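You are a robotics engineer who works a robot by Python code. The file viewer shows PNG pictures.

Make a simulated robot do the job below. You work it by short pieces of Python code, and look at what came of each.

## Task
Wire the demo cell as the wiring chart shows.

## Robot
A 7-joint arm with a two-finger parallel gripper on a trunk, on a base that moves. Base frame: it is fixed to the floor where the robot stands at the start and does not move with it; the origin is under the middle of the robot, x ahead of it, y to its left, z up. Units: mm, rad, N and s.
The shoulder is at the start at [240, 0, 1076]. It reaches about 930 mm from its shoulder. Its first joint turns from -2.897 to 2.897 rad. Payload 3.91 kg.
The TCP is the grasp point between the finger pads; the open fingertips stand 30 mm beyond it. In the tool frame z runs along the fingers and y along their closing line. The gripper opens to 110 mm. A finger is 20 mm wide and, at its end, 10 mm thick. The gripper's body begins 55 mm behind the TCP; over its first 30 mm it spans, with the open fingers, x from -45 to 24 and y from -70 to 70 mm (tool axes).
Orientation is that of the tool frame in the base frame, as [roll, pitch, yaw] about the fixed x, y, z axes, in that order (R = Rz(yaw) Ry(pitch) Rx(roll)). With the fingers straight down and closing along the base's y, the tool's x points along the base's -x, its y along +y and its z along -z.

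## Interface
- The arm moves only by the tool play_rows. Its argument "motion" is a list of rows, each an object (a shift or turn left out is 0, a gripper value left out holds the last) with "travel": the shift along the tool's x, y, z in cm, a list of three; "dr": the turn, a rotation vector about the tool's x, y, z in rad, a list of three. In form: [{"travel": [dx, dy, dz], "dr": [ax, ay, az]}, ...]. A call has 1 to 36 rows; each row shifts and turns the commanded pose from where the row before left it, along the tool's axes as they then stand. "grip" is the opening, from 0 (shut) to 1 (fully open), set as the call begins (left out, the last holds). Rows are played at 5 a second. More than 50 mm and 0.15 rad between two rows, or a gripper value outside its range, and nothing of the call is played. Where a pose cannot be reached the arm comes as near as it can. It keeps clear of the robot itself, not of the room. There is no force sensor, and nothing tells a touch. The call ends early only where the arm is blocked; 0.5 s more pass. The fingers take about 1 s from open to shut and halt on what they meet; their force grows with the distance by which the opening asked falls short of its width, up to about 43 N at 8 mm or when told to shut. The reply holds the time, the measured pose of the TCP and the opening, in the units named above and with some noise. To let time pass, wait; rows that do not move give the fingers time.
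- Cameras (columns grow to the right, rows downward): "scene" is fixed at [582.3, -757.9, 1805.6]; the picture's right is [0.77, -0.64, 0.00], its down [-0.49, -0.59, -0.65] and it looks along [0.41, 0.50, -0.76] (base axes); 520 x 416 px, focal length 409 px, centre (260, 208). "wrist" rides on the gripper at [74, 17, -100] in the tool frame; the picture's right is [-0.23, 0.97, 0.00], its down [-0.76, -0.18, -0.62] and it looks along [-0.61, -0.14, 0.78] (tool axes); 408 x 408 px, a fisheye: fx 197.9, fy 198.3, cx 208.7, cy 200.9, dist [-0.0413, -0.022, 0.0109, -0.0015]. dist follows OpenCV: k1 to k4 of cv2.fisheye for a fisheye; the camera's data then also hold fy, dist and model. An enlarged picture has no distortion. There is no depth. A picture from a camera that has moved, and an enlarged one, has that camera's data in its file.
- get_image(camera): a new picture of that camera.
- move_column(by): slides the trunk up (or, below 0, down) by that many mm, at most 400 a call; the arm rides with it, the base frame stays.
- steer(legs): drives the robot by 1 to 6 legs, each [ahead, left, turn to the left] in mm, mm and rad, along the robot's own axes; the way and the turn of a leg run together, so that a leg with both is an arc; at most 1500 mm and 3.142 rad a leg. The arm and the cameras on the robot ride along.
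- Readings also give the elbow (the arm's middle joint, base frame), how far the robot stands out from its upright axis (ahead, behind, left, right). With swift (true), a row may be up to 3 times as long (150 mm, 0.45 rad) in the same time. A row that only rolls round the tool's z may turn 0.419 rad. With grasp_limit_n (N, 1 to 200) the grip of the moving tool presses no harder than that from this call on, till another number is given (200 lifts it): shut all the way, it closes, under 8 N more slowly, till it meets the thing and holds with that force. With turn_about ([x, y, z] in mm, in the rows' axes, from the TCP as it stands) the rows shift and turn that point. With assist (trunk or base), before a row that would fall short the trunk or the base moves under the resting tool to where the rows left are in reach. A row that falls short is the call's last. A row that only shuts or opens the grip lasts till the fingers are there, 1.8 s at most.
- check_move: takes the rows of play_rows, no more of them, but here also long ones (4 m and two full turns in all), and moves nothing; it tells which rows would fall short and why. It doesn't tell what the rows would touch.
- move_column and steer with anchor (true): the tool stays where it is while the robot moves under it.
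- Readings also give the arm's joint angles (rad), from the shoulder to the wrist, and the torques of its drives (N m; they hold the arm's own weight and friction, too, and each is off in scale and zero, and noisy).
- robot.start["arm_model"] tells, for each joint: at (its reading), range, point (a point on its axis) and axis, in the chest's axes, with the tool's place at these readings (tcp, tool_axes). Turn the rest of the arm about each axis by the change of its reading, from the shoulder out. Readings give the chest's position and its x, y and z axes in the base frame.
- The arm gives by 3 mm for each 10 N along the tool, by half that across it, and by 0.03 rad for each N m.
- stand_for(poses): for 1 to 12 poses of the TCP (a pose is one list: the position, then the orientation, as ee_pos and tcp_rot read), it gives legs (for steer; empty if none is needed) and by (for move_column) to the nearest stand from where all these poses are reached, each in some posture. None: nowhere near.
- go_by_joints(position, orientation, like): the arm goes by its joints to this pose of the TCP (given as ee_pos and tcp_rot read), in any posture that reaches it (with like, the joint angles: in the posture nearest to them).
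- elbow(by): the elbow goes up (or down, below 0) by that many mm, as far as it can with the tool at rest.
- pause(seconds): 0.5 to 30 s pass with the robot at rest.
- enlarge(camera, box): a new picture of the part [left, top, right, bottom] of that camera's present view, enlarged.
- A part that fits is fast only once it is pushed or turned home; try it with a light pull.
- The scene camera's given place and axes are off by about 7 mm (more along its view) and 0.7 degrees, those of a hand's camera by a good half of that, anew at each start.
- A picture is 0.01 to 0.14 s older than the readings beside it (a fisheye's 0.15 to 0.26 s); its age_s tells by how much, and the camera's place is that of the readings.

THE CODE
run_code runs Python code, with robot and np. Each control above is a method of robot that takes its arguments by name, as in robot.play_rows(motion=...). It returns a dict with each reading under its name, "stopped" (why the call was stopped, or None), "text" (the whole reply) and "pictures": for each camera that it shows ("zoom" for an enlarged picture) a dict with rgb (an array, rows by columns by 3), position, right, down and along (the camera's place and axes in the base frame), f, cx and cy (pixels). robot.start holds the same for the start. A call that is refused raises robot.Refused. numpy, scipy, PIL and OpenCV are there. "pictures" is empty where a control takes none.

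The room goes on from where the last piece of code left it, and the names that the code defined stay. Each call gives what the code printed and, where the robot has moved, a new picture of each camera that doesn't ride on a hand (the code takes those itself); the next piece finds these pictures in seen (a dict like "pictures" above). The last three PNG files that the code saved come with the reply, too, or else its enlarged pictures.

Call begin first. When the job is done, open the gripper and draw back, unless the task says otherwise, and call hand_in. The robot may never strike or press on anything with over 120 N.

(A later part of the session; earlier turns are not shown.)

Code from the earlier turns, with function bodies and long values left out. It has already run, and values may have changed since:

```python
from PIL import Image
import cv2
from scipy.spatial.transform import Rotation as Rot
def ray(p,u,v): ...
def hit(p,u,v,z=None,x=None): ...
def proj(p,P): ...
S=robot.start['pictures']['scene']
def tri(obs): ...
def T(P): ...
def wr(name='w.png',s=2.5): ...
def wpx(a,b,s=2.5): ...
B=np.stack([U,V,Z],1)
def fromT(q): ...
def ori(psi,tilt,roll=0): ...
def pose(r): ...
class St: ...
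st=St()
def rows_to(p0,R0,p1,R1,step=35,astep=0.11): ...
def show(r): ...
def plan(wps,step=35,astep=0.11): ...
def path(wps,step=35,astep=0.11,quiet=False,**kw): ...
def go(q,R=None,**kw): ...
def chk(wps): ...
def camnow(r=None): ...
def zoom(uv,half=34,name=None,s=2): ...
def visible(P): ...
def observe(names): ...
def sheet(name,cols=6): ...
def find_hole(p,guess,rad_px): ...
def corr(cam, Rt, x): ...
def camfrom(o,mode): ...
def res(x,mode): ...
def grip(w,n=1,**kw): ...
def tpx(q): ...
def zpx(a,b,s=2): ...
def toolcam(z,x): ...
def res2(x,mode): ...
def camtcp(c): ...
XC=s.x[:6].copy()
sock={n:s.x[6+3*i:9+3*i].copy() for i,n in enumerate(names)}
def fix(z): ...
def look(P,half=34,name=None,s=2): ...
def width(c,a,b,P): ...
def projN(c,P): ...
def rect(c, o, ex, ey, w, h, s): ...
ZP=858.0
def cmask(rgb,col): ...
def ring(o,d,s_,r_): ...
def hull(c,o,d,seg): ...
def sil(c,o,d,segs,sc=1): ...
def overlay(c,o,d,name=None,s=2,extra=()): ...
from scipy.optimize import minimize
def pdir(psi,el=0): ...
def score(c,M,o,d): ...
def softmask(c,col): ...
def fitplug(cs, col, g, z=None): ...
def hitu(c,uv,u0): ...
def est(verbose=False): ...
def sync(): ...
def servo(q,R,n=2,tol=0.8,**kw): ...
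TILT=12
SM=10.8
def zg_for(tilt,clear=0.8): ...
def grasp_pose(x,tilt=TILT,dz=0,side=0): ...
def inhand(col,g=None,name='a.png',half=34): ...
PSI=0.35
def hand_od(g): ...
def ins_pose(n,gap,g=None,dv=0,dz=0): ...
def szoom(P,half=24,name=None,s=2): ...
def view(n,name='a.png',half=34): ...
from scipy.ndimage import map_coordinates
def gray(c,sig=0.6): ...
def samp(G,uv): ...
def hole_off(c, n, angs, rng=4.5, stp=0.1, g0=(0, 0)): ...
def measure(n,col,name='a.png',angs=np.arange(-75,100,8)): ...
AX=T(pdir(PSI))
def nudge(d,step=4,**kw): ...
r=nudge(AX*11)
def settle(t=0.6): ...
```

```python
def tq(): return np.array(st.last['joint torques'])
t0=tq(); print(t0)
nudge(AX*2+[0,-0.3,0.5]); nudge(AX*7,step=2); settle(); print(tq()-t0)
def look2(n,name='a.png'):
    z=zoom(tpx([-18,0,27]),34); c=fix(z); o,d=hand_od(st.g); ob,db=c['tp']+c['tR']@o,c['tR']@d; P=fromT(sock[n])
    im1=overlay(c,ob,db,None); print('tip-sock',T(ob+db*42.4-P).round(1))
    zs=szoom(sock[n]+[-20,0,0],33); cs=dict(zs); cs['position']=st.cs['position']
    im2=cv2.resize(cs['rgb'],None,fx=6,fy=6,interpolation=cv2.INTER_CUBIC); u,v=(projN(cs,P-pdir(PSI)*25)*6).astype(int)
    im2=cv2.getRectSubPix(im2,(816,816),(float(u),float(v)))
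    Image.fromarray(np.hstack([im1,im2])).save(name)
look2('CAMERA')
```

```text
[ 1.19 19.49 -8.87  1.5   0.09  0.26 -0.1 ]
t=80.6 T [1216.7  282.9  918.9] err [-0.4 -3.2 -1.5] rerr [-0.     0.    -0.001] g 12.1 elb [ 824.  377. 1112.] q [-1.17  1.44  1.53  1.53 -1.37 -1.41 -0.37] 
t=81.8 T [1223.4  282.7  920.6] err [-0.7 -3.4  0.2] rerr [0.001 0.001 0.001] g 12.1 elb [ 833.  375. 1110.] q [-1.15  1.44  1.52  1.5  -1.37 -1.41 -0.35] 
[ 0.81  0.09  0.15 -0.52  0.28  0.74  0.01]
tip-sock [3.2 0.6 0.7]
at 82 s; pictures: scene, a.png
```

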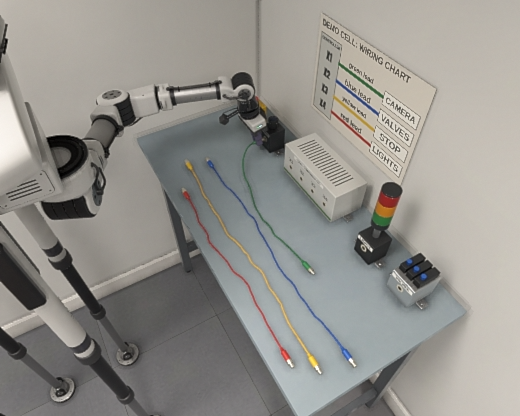

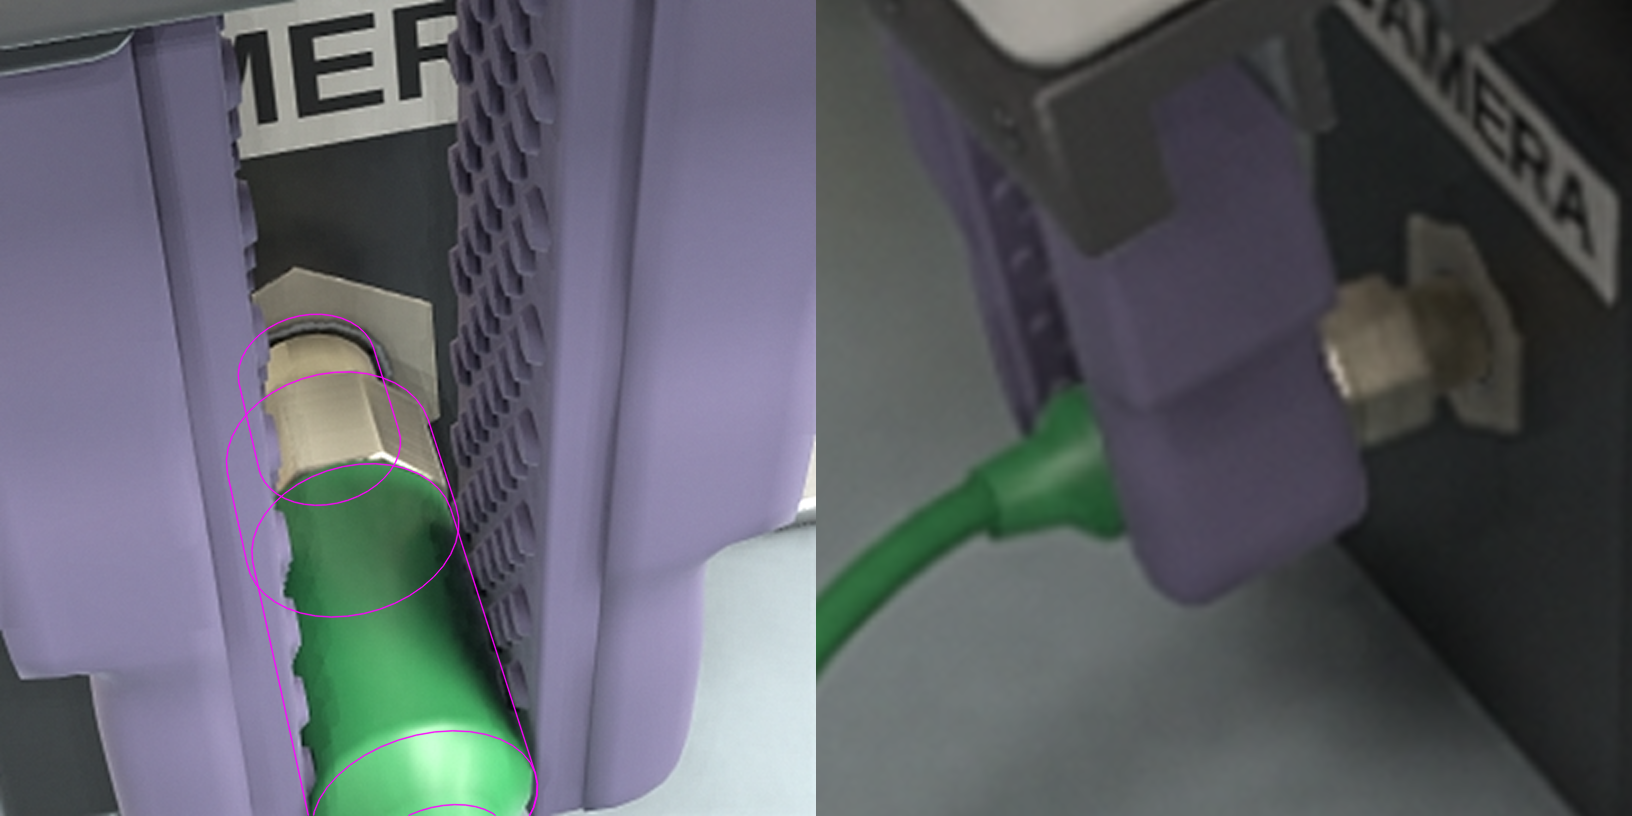

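```python
AM=robot.start['arm_model']
def fk(q):
    Rr=np.eye(3); t=np.zeros(3); P=[];A=[]
    for i in range(7):
        p=Rr@np.array(AM['point'][i])+t; a=Rr@np.array(AM['axis'][i]); a/=np.linalg.norm(a); P.append(p);A.append(a)
        Q=Rot.from_rotvec(a*(q[i]-AM['at'][i])).as_matrix(); Rr=Q@Rr; t=Q@(t-p)+p
    return np.array(P),np.array(A),Rr@np.array(AM['tcp'])+t,Rr@np.array(AM['tool_axes']).T
def force(t0,r=None):
    r=r or st.last; P,A,tcp,Rt=fk(r['joint angles']); C=np.array(r['chest axes']).T
    pt=tcp+Rt@np.array([-15,0,29.]); J=np.cross(A,(pt-P)/1000)
    w=1/np.array([.6,.6,.4,.4,.15,.15,.1]); F=np.linalg.lstsq(J*w[:,None],(np.array(r['joint torques'])-t0)*w,rcond=None)[0]
    return T(C@F)
print(force(t0))
def tipnow(n):
    p,R=est(); o,d=hand_od(st.g); return T(p+R@(o+d*42.4))-sock[n]
for i in range(7):
    nudge(AX*1.5,quiet=True); settle(0.5); F=force(t0); print(i,tipnow('CAMERA').round(1),F.round(1),st.last['grip_width'])
    if abs(F[0])>18: break
look2('CAMERA')
```

```text
[ 4.004  0.219 -1.79 ]
0 [ 3.7 -0.8 -0.3] [ 4.6  0.3 -1.8] 12.1
1 [ 5.2 -0.4 -0.6] [ 7.4  1.1 -1.9] 12.1
2 [ 5.4 -0.7 -0. ] [ 9.5  1.3 -1.6] 12.1
3 [ 6.1 -0.2  0.2] [12.2  1.5 -0. ] 12.1
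4 [ 8.7 -0.1  0.2] [ 9.6  0.5 -1.5] 12.1
5 [ 9.3 -0.1 -0.1] [10.5  0.2 -1.4] 12.1
6 [ 9.5 -0.2  0.3] [14.  -0.1  0.3] 12.1
tip-sock [9.8 0.1 0.7]
at 89 s; pictures: scene, a.png
```

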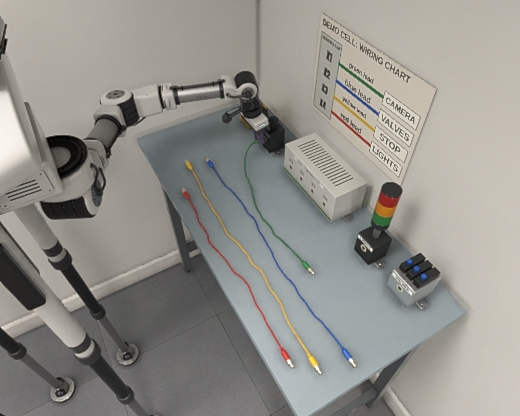

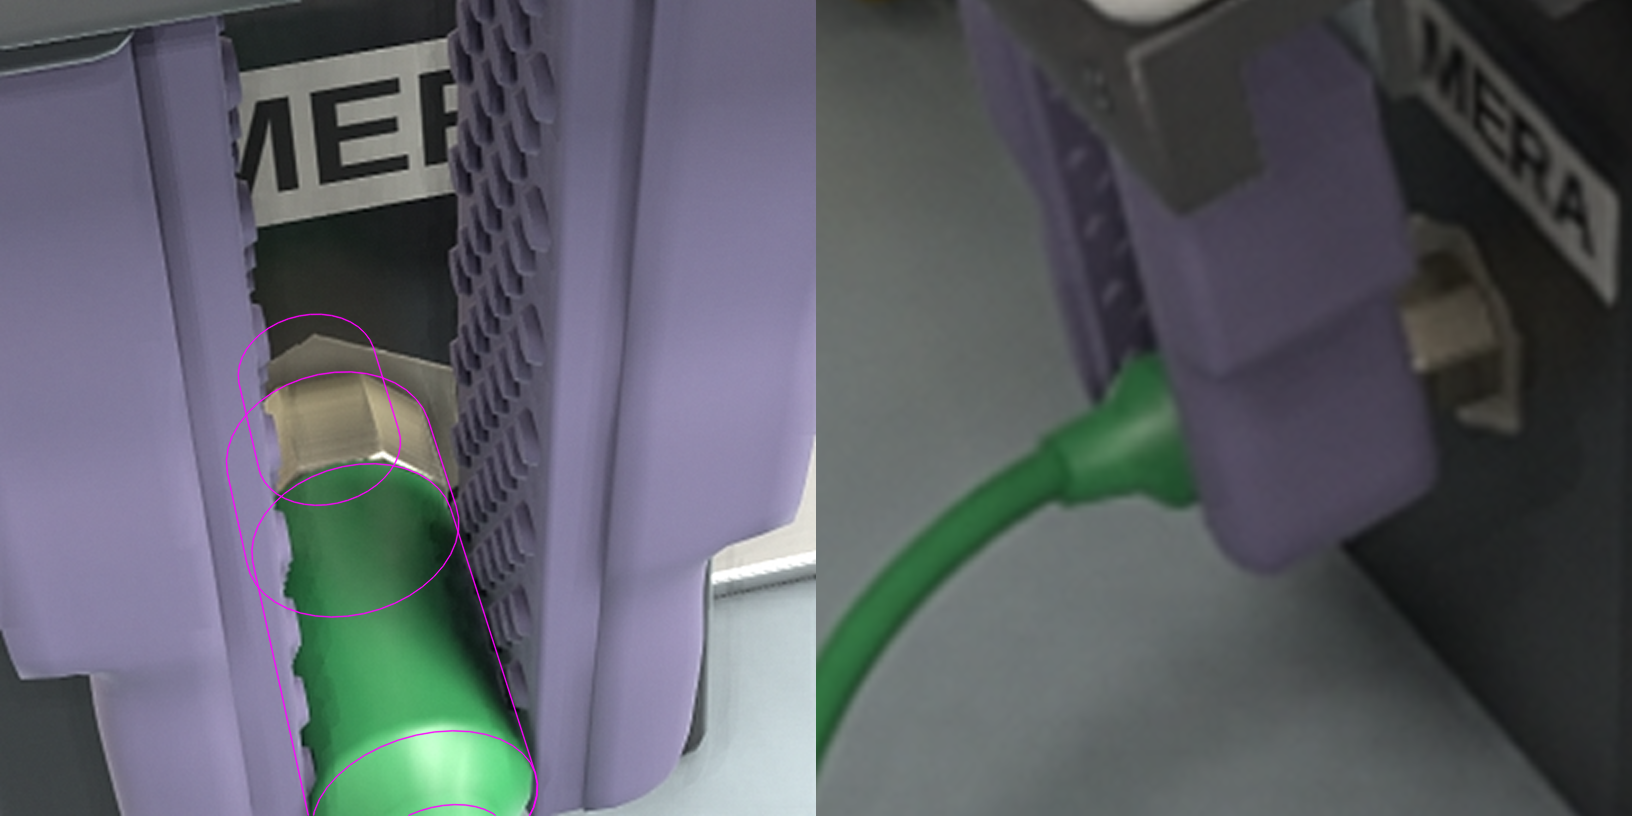

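```python
for i in range(3):
    nudge(AX*1.2,quiet=True); settle(0.5); F=force(t0); print(i,tipnow('CAMERA').round(1),F.round(1),st.last['grip_width'])
    if abs(F[0])>23: break
look2('CAMERA','a.png')
for i in range(10):
    nudge(-AX*(2 if F[0]>4 else 1),quiet=True); settle(0.5); F=force(t0); print(i,tipnow('CAMERA').round(1),F.round(1),st.last['grip_width'])
    if F[0]<-3.5: break
look2('CAMERA','b.png')
```

```text
0 [ 9.5 -0.1 -0. ] [16.5 -0.5  0. ] 12.1
1 [ 9.3 -0.4  0.1] [19.9  0.1  1.1] 12.1
2 [ 9.6 -0.9 -0. ] [21.9  1.5  0.2] 12.1
tip-sock [10.  -1.2  0.1]
0 [ 9.6 -0.1 -0.5] [18.2  1.   0.1] 12.1
1 [10.3 -0.7  0. ] [12.   0.8 -0.3] 12.1
2 [ 9.4 -0.6  0.5] [ 7.7  1.3 -1.7] 12.1
3 [9.4 0.2 0.2] [0.3 0.  0.5] 12.1
4 [10.2  0.3  0.5] [-3.6 -0.6  0.4] 12.1
tip-sock [11.1  0.9  0.8]
at 97 s; pictures: scene, a.png, b.png
```

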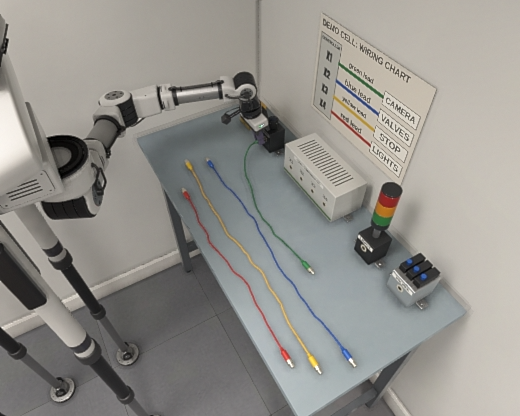

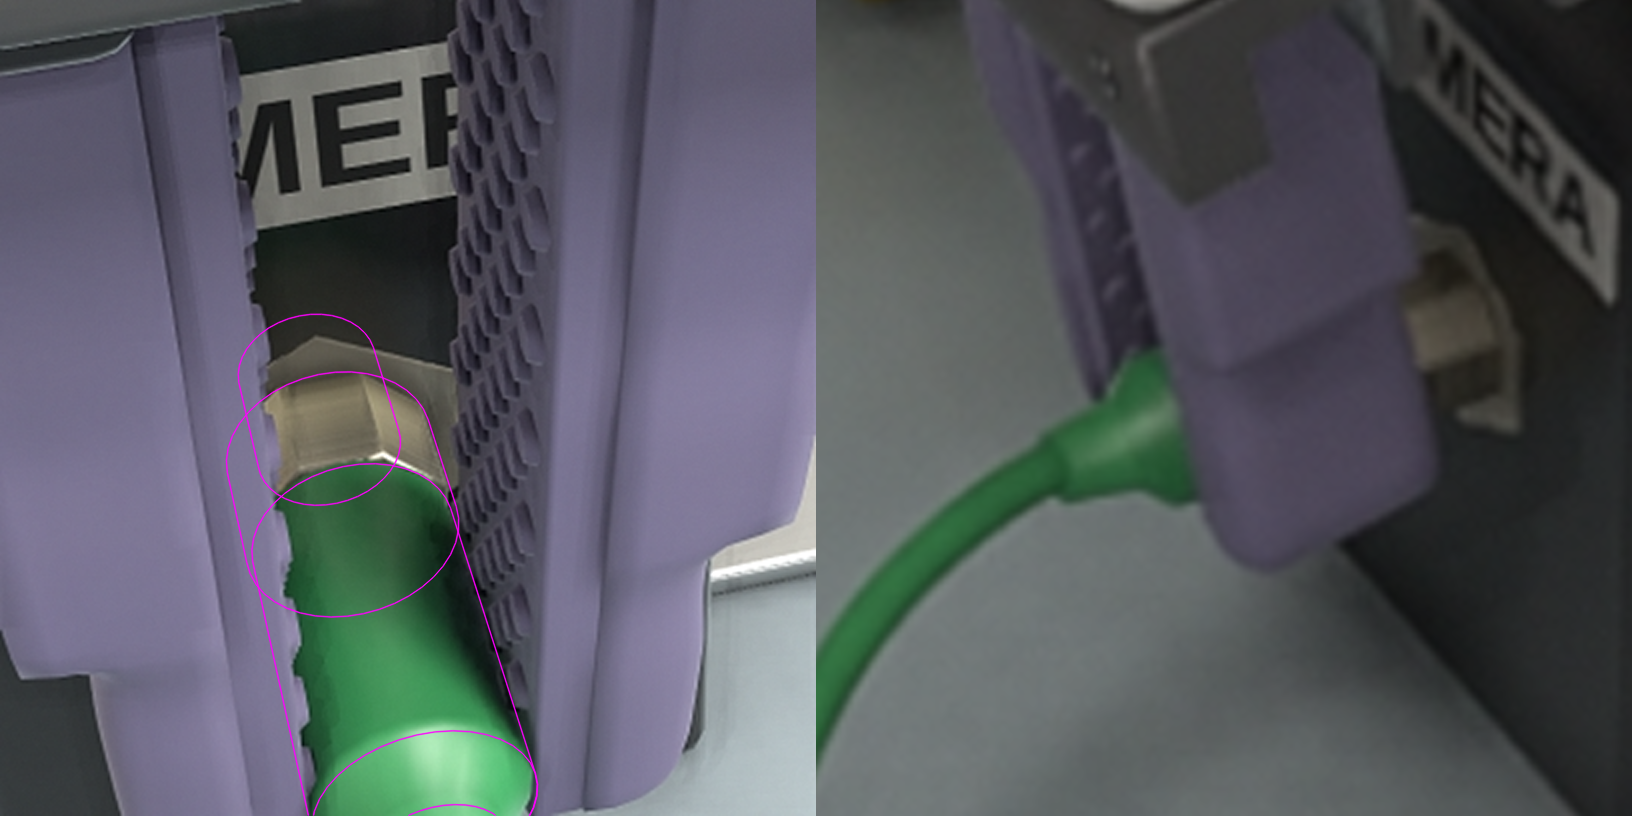

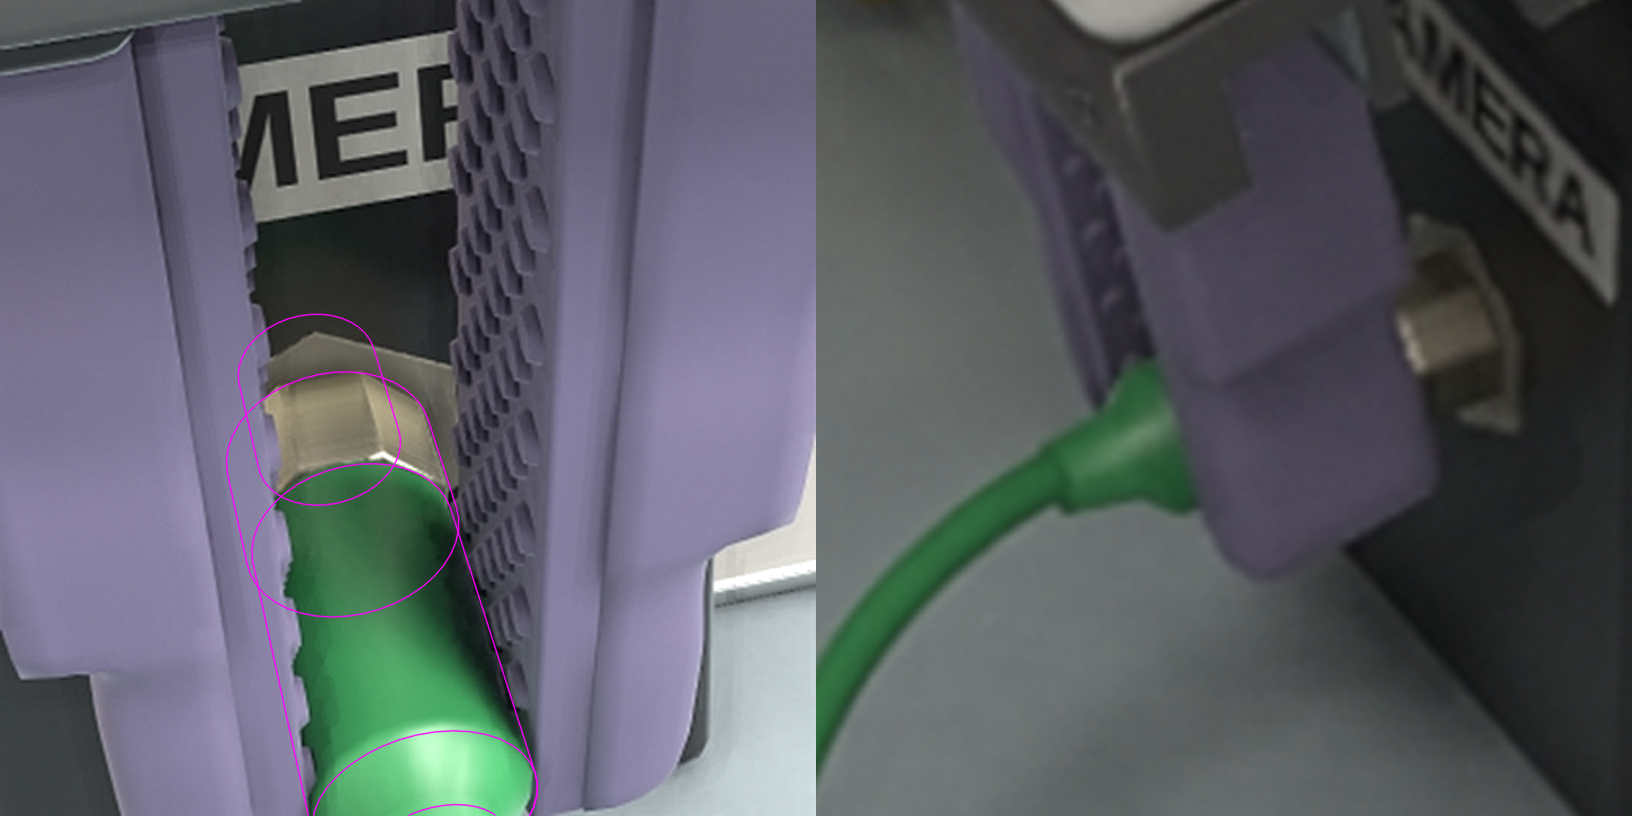

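```python
nudge(-AX*1.0,quiet=True); settle(0.5); F=force(t0); print(tipnow('CAMERA').round(1),F.round(1))
look2('CAMERA','a.png')
nudge(AX*7.0,step=2,quiet=True); settle(0.5); F=force(t0); print(tipnow('CAMERA').round(1),F.round(1))
nudge(-AX*(F[0]-2)/3.0,step=2,quiet=True); settle(0.5); F=force(t0); print(tipnow('CAMERA').round(1),F.round(1))
grip(30); settle(0.5)
q0=T(st.p); path([(q0+[-6,0,25],None),(q0+[-30,0,60],None)],step=12); settle(); sync()
look2('CAMERA','b.png')
c=look(sock['CAMERA']+[-15,0,0],34,'c.png')
```

```text
[ 9.6 -0.7  0.2] [-5.8  0.1  0.1]
tip-sock [10.1 -0.8  0.4]
[ 9.2 -0.3 -0.1] [12.2  0.8 -1.7]
[ 9.7 -0.2  0. ] [ 4.2 -1.2  0.2]
t=103.5 T [1202.7  284.2  979.6] err [ 1.  -2.  -0.8] rerr [-0.001  0.006  0.004] g 30.3 elb [ 816.  384. 1138.] q [-1.2   1.49  1.44  1.59 -1.42 -1.51 -0.39] 
tip-sock [-17.7   0.4  58. ]
at 104 s; pictures: scene, a.png, b.png, c.png
```

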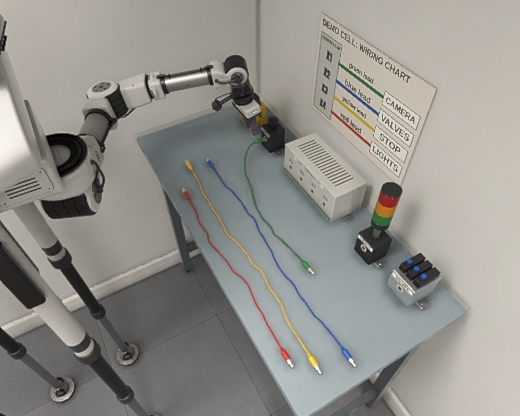

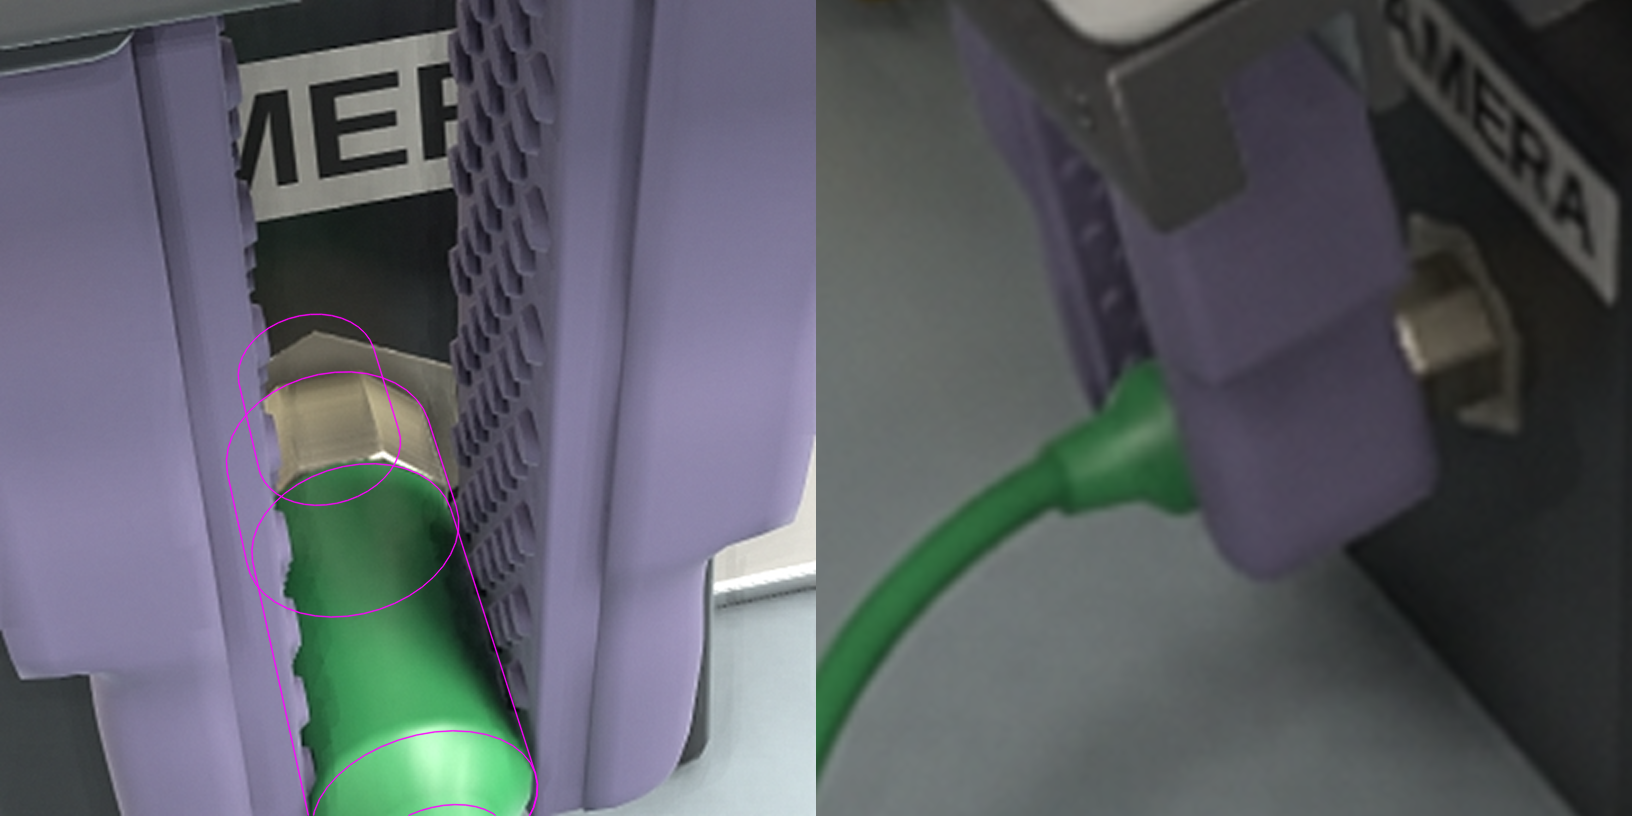

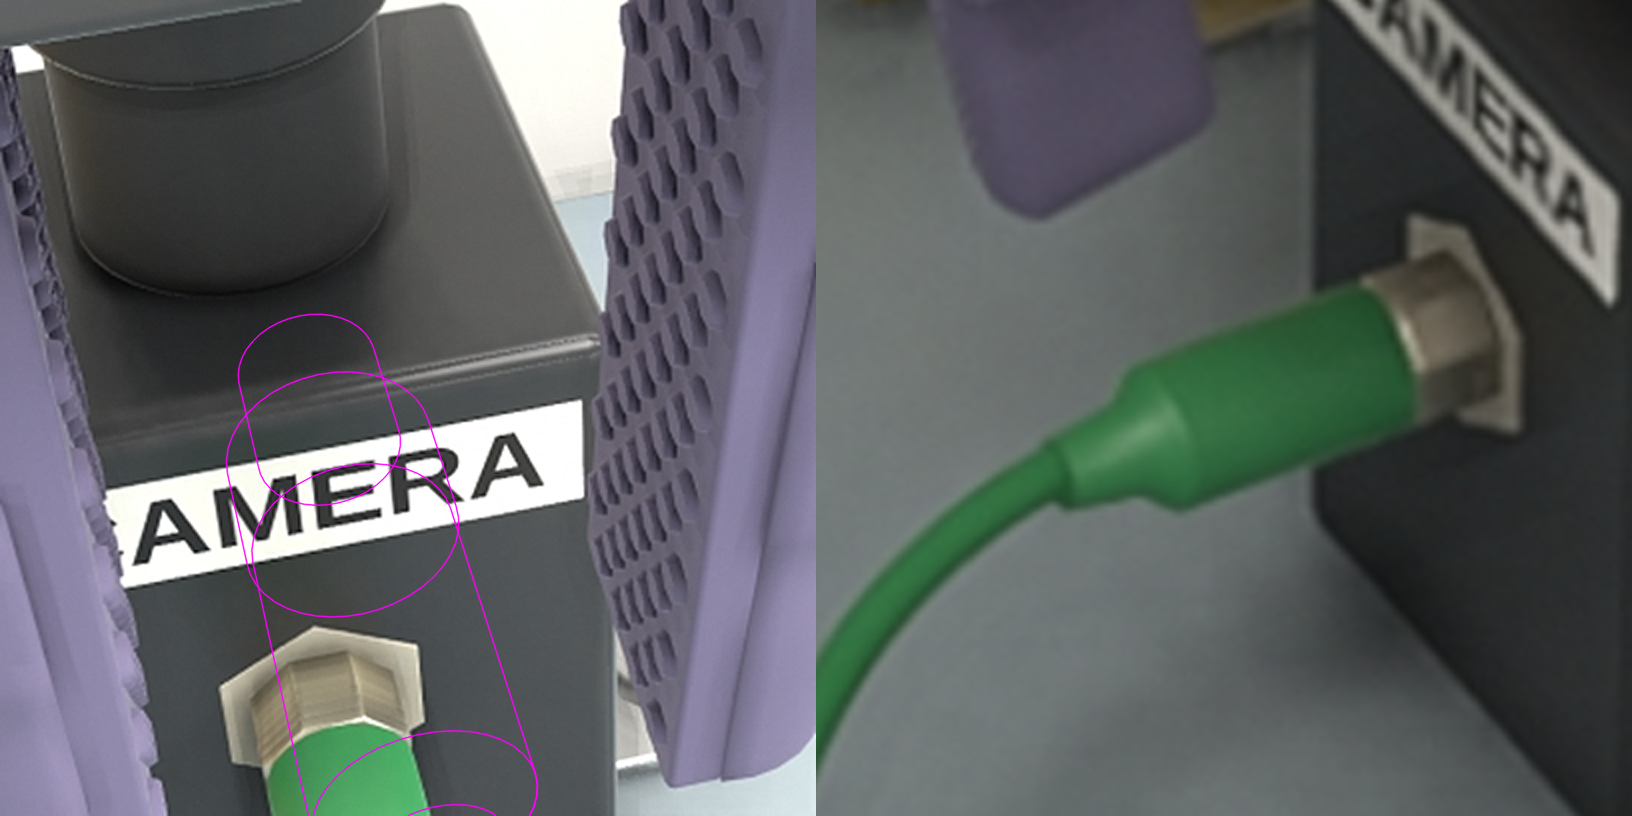

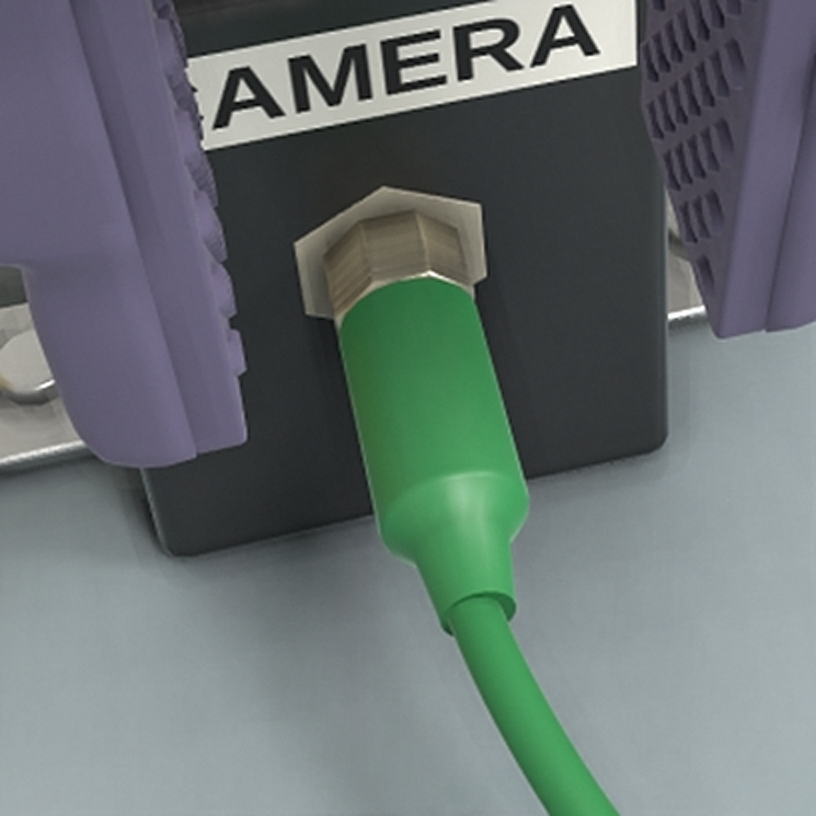

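```python
def sguess(u,v): return T(hit(S,u,v,ZP-6))+[2,-4,0]
print(sguess(677/2,617/2),sguess(526/2,335/2))
g=sguess(308.5,268); print(g)
def hover(col,g,via=(),dz=70):
    q,R=grasp_pose(g,dz=dz); path(list(via)+[(q,R)]); settle(); sync()
    c=look([g[0],g[1],ZP],40); x,od_=fitplug([c],col,g); print('fit',x); im1=overlay(c,*od_)
    if np.hypot(*(x[:2]-g[:2]))>30: Image.fromarray(im1).save('a.png'); return x
    q,R=grasp_pose(x,dz=20); servo(q,R,step=20); settle(); sync()
    c=look([x[0],x[1],ZP],36); x,od_=fitplug([c],col,x); print('fit',x); im2=overlay(c,*od_)
    Image.fromarray(np.hstack([im1,im2])).save('a.png'); st.c=c
    return x
grip(36)
x=hover('green',np.array([g[0],g[1],-95]),via=[([1130,100,1000],ori(-20,12))])
W=wr('b.png',2)
```

```text
[1114.115 -333.458  852.   ] [1201.596  204.463  852.   ]
[1114.886 -196.476  852.   ]
t=109.2 T [1114.4 -192.   952.9] err [-1.1 -1.7 -0.3] rerr [-0.004 -0.002  0.001] g 36.2 elb [ 990.  186. 1115.] q [-0.45  1.47  1.48  1.76 -1.56 -1.48  0.35] 
fit [1113.651 -186.946  -84.252]
servo err [-0.2  0.3 -0.2] [-0.001 -0.005 -0.003]
fit [1113.615 -187.806  -84.549]
at 111 s; pictures: scene, a.png, b.png
```

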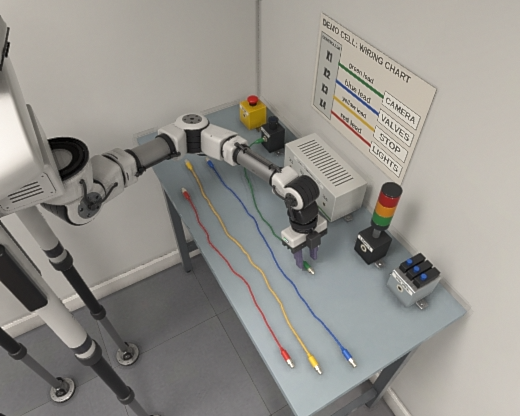

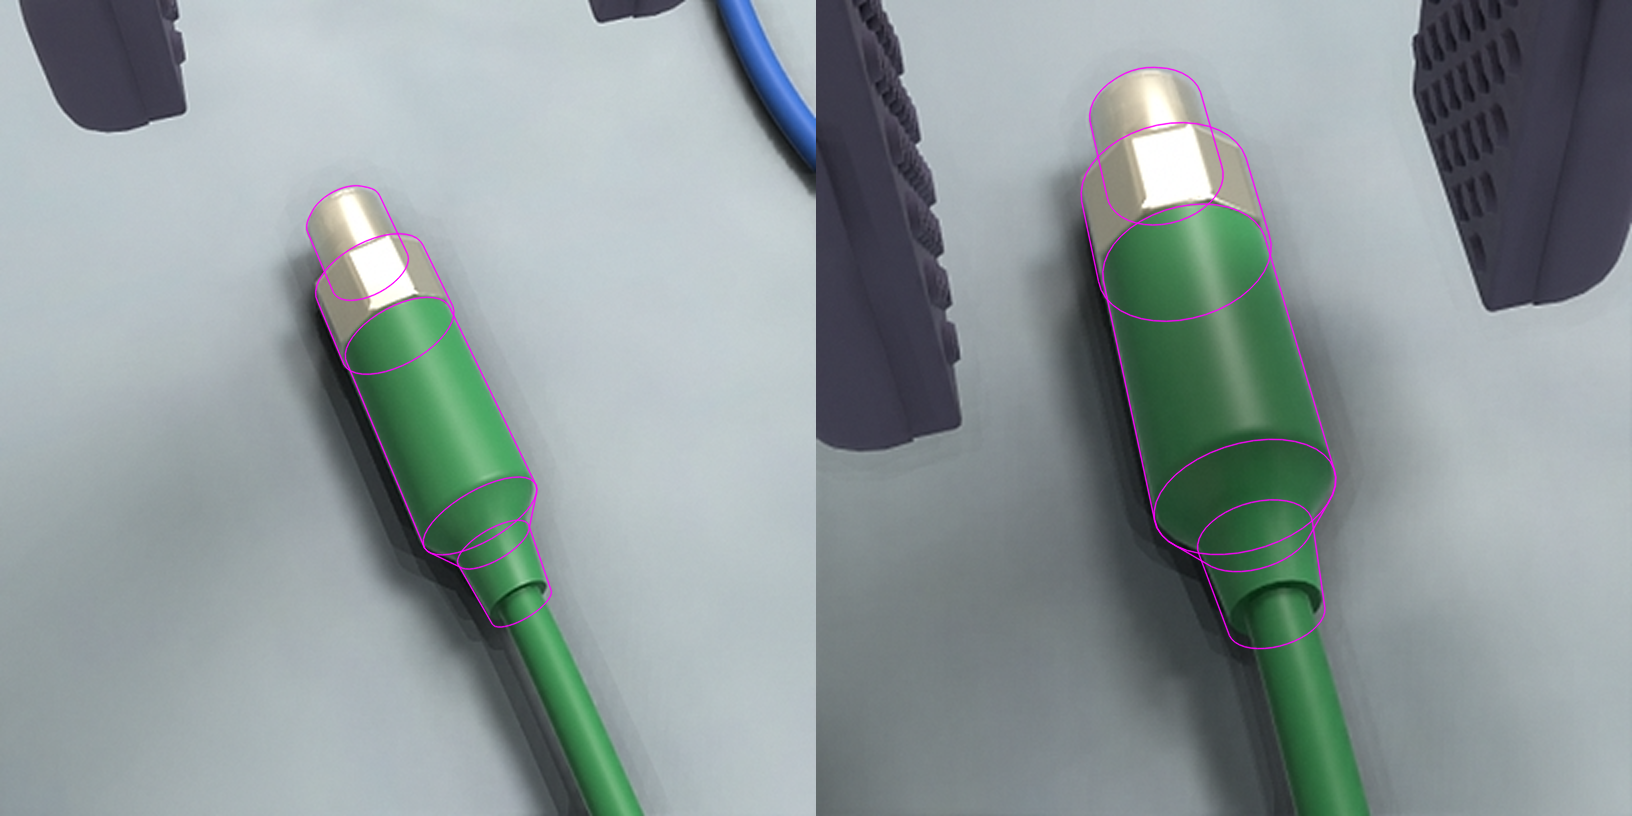

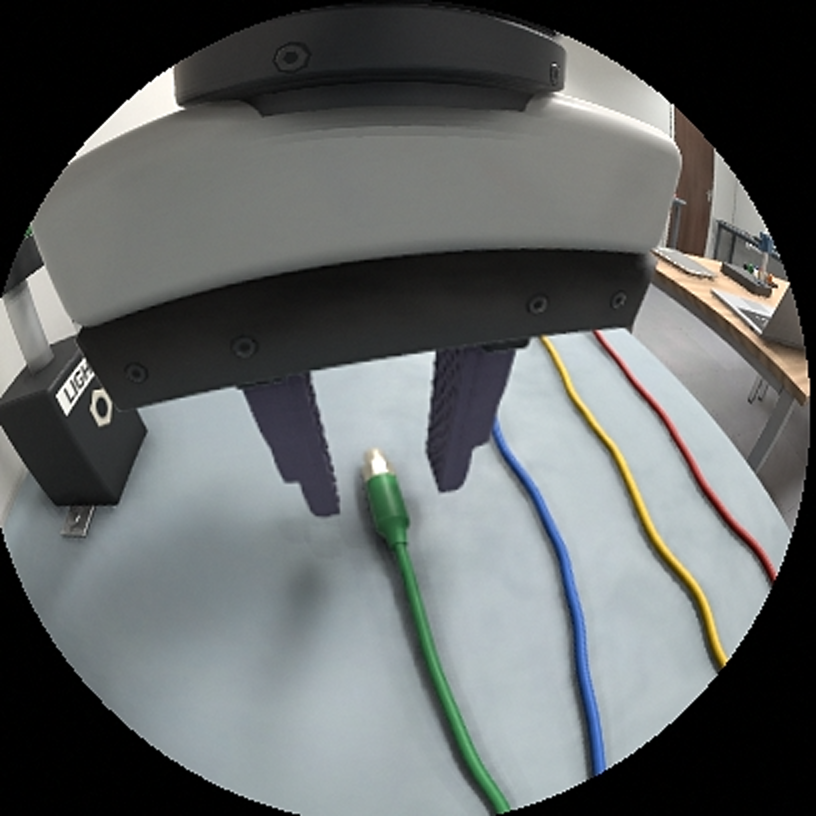

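```python
def handfit(col,g0=None):
    z=zoom(tpx([-4,0,27]),36); c=toolcam(z,XC); c['rgb']=z['rgb']; M=softmask(c,col)
    g0=st.g if g0 is None else g0
    f=lambda y:score(c,M,*hand_od(np.array([y[0],y[1],y[2],y[3],0])))+30*((y[2]-g0[2])/1.0)**2+30*(y[1]/0.3)**2+30*((y[3]-g0[3])/3)**2
    x0=np.array([g0[0],0,g0[2],g0[3]]); r_=minimize(f,x0,method='Nelder-Mead',options=dict(initial_simplex=x0+np.vstack([np.zeros(4),np.diag([1,.5,1,3.])]),xatol=.03,fatol=1))
    g=np.r_[r_.x,0]; return g,c
def grasp(col,x,tilt=None):
    tilt=tilt or TILT
    st.p,st.R=st.c['tp'],st.c['tR']
    q,R=grasp_pose(x,tilt); go(q,R,step=7,quiet=True); settle()
    c=look([x[0],x[1],ZP],36); x2,od_=fitplug([c],col,x); m=c['tR'].T@(od_[0]+od_[1]*SM-c['tp']); print('in tool before closing',m.round(1),x2)
    if abs(m[2]-zg_for(tilt))>1.6 or abs(m[0])>2:
        st.p,st.R=c['tp'],c['tR']; q,R=grasp_pose(x2,tilt); go(q,R,step=5,quiet=True); settle()
        c=look([x[0],x[1],ZP],36); x2,od_=fitplug([c],col,x); m=c['tR'].T@(od_[0]+od_[1]*SM-c['tp']); print('again',m.round(1))
    grip(22); r=grip(0,2); settle(); print('width',st.last['grip_width'])
    st.g=np.array([m[0],0,(m[2]+zg_for(tilt))/2,tilt,0]); sync()
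    nudge([0,0,30],step=10,quiet=True); settle()
    g,c=handfit(col); print('prior',st.g.round(1),'fit',g.round(1)); st.gfit=g
    Image.fromarray(np.hstack([overlay(c,*hand_od(st.g)),overlay(c,*hand_od(g))])).save('a.png')
grasp('green',x)
path([([1160,-170,925],ori(-30,12)),([1185,-110,925],ori(30,12)),([1185,-20,925],ori(55,12))],step=20,astep=0.1)
```

```text
in tool before closing [-1.2 -0.8 27.2] [1113.607 -186.692  -84.31 ]
width 12.2
prior [-1.2  0.  26.5 12.   0. ] fit [-2.3 -0.1 28.9 11.7  0. ]
t=122.5 T [1184.3  -21.3  921.4] err [-0.7 -1.3 -3.6] rerr [-0.004  0.004  0.006] g 12.2 elb [ 959.  245. 1094.] q [-0.63  1.4   1.5   1.72 -1.23 -1.76 -2.02]
at 122 s; pictures: scene, a.png
```

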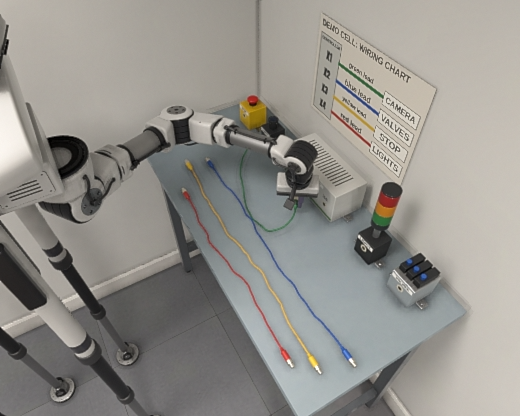

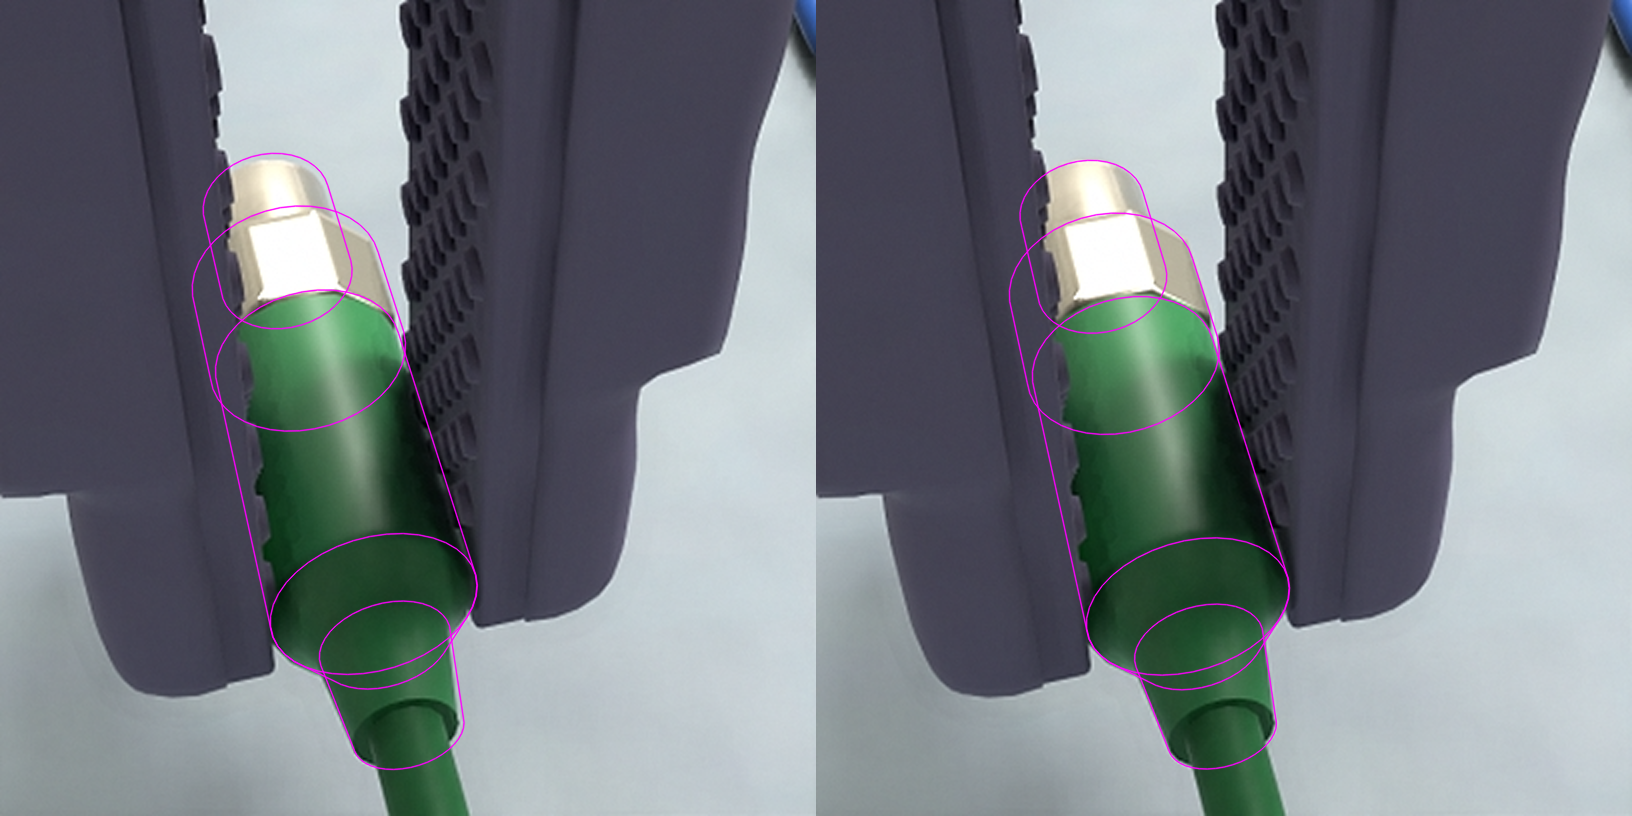

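```python
st.g=np.array([-1.2,0,27.0,12,0])
q,R=ins_pose('X1',14)
path([([1195,70,925],ori(45,12)),([1195,125,925],ori(20,12))],step=20,astep=0.1)
servo(q,R,step=12); settle(); 
rel=measure('X1','green')
```

```text
t=124.9 T [1195.2  122.7  924.4] err [ 0.2 -2.3 -0.6] rerr [-0.004  0.006  0.005] g 12.2 elb [ 877.  338. 1097.] q [-0.98  1.43  1.51  1.78 -1.26 -1.58 -1.14] 
servo err [-0.1  0.4 -0.8] [ 0.003 -0.003 -0.005]
hole off [ 0.  -0.5 -0.1] 91 tip-hole [-14.1   0.4  -1. ] dir [1.    0.002 0.003]
scene [ 0.   5.  -4.4] 34
at 127 s; pictures: scene, a.png
```

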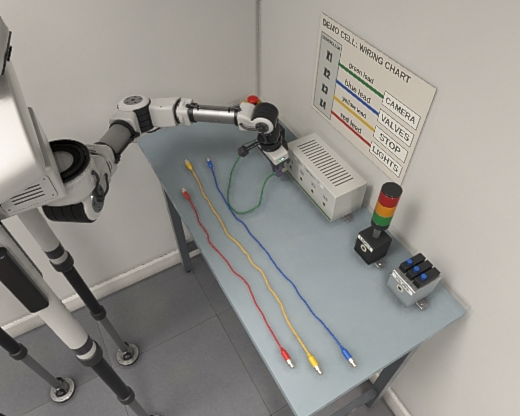

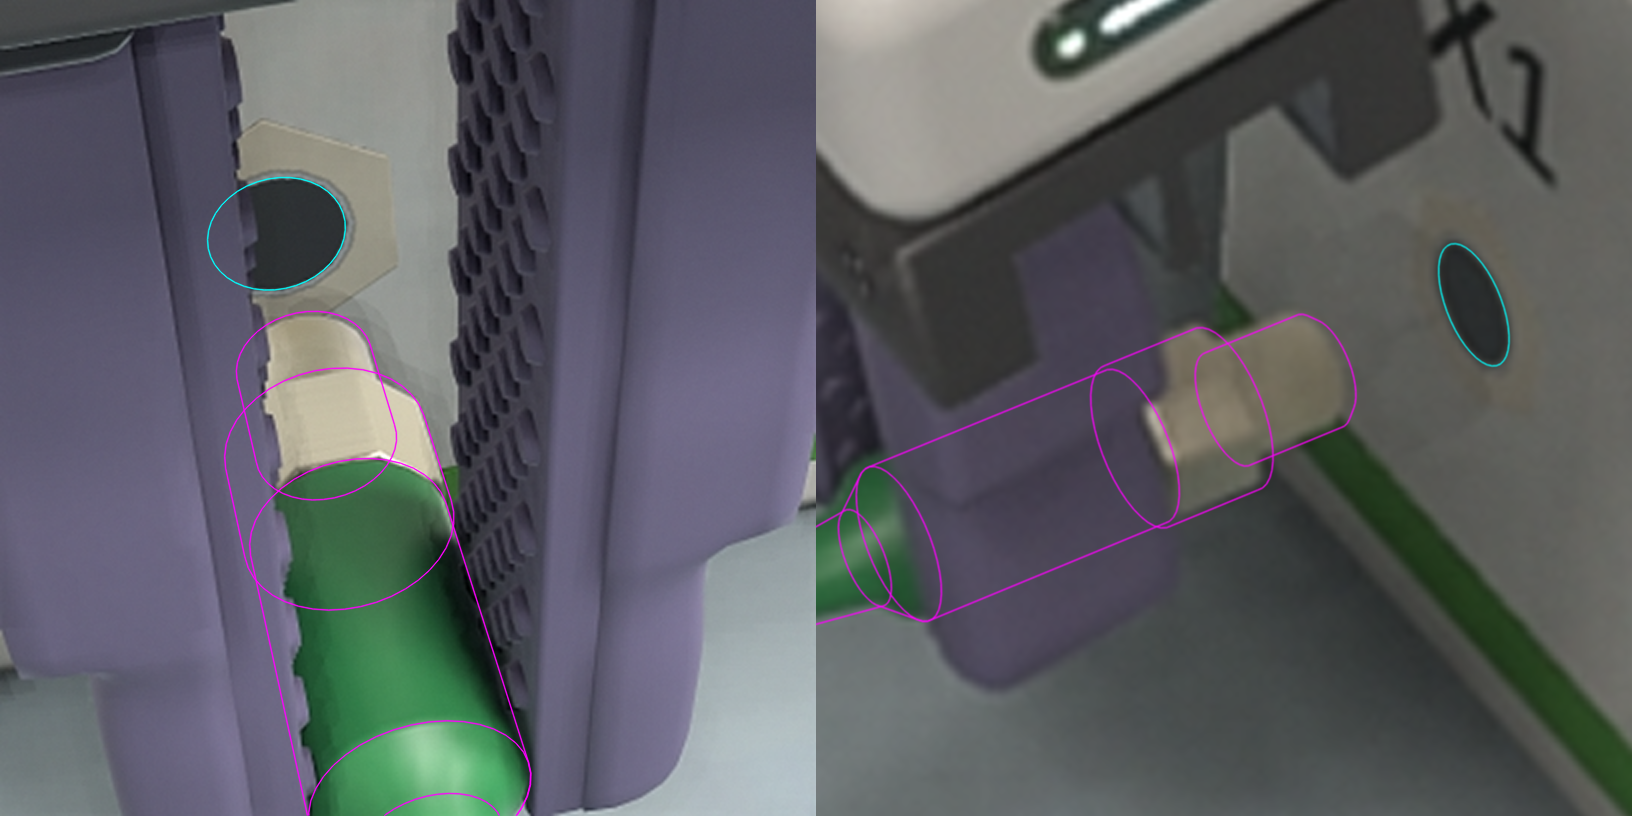

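```python
st.g=np.array([-0.5,0,26.4,12,0])
def approach(n,col,rel,gap=6):
    nudge(AX*(-rel[0]-gap)+[0,-rel[1],-rel[2]],quiet=True); settle(0.7)
    return measure(n,col,angs=np.arange(-20,105,6))
rel=approach('X1','green',np.array([-14.8,0.4,-0.6]))
```

```text
hole off [ 0.  -1.   0.6] 82 tip-hole [-5.8 -1.2 -0.1] dir [1.    0.001 0.004]
scene [ 0.   5.2 -4.4] 29
at 129 s; pictures: scene, a.png
```

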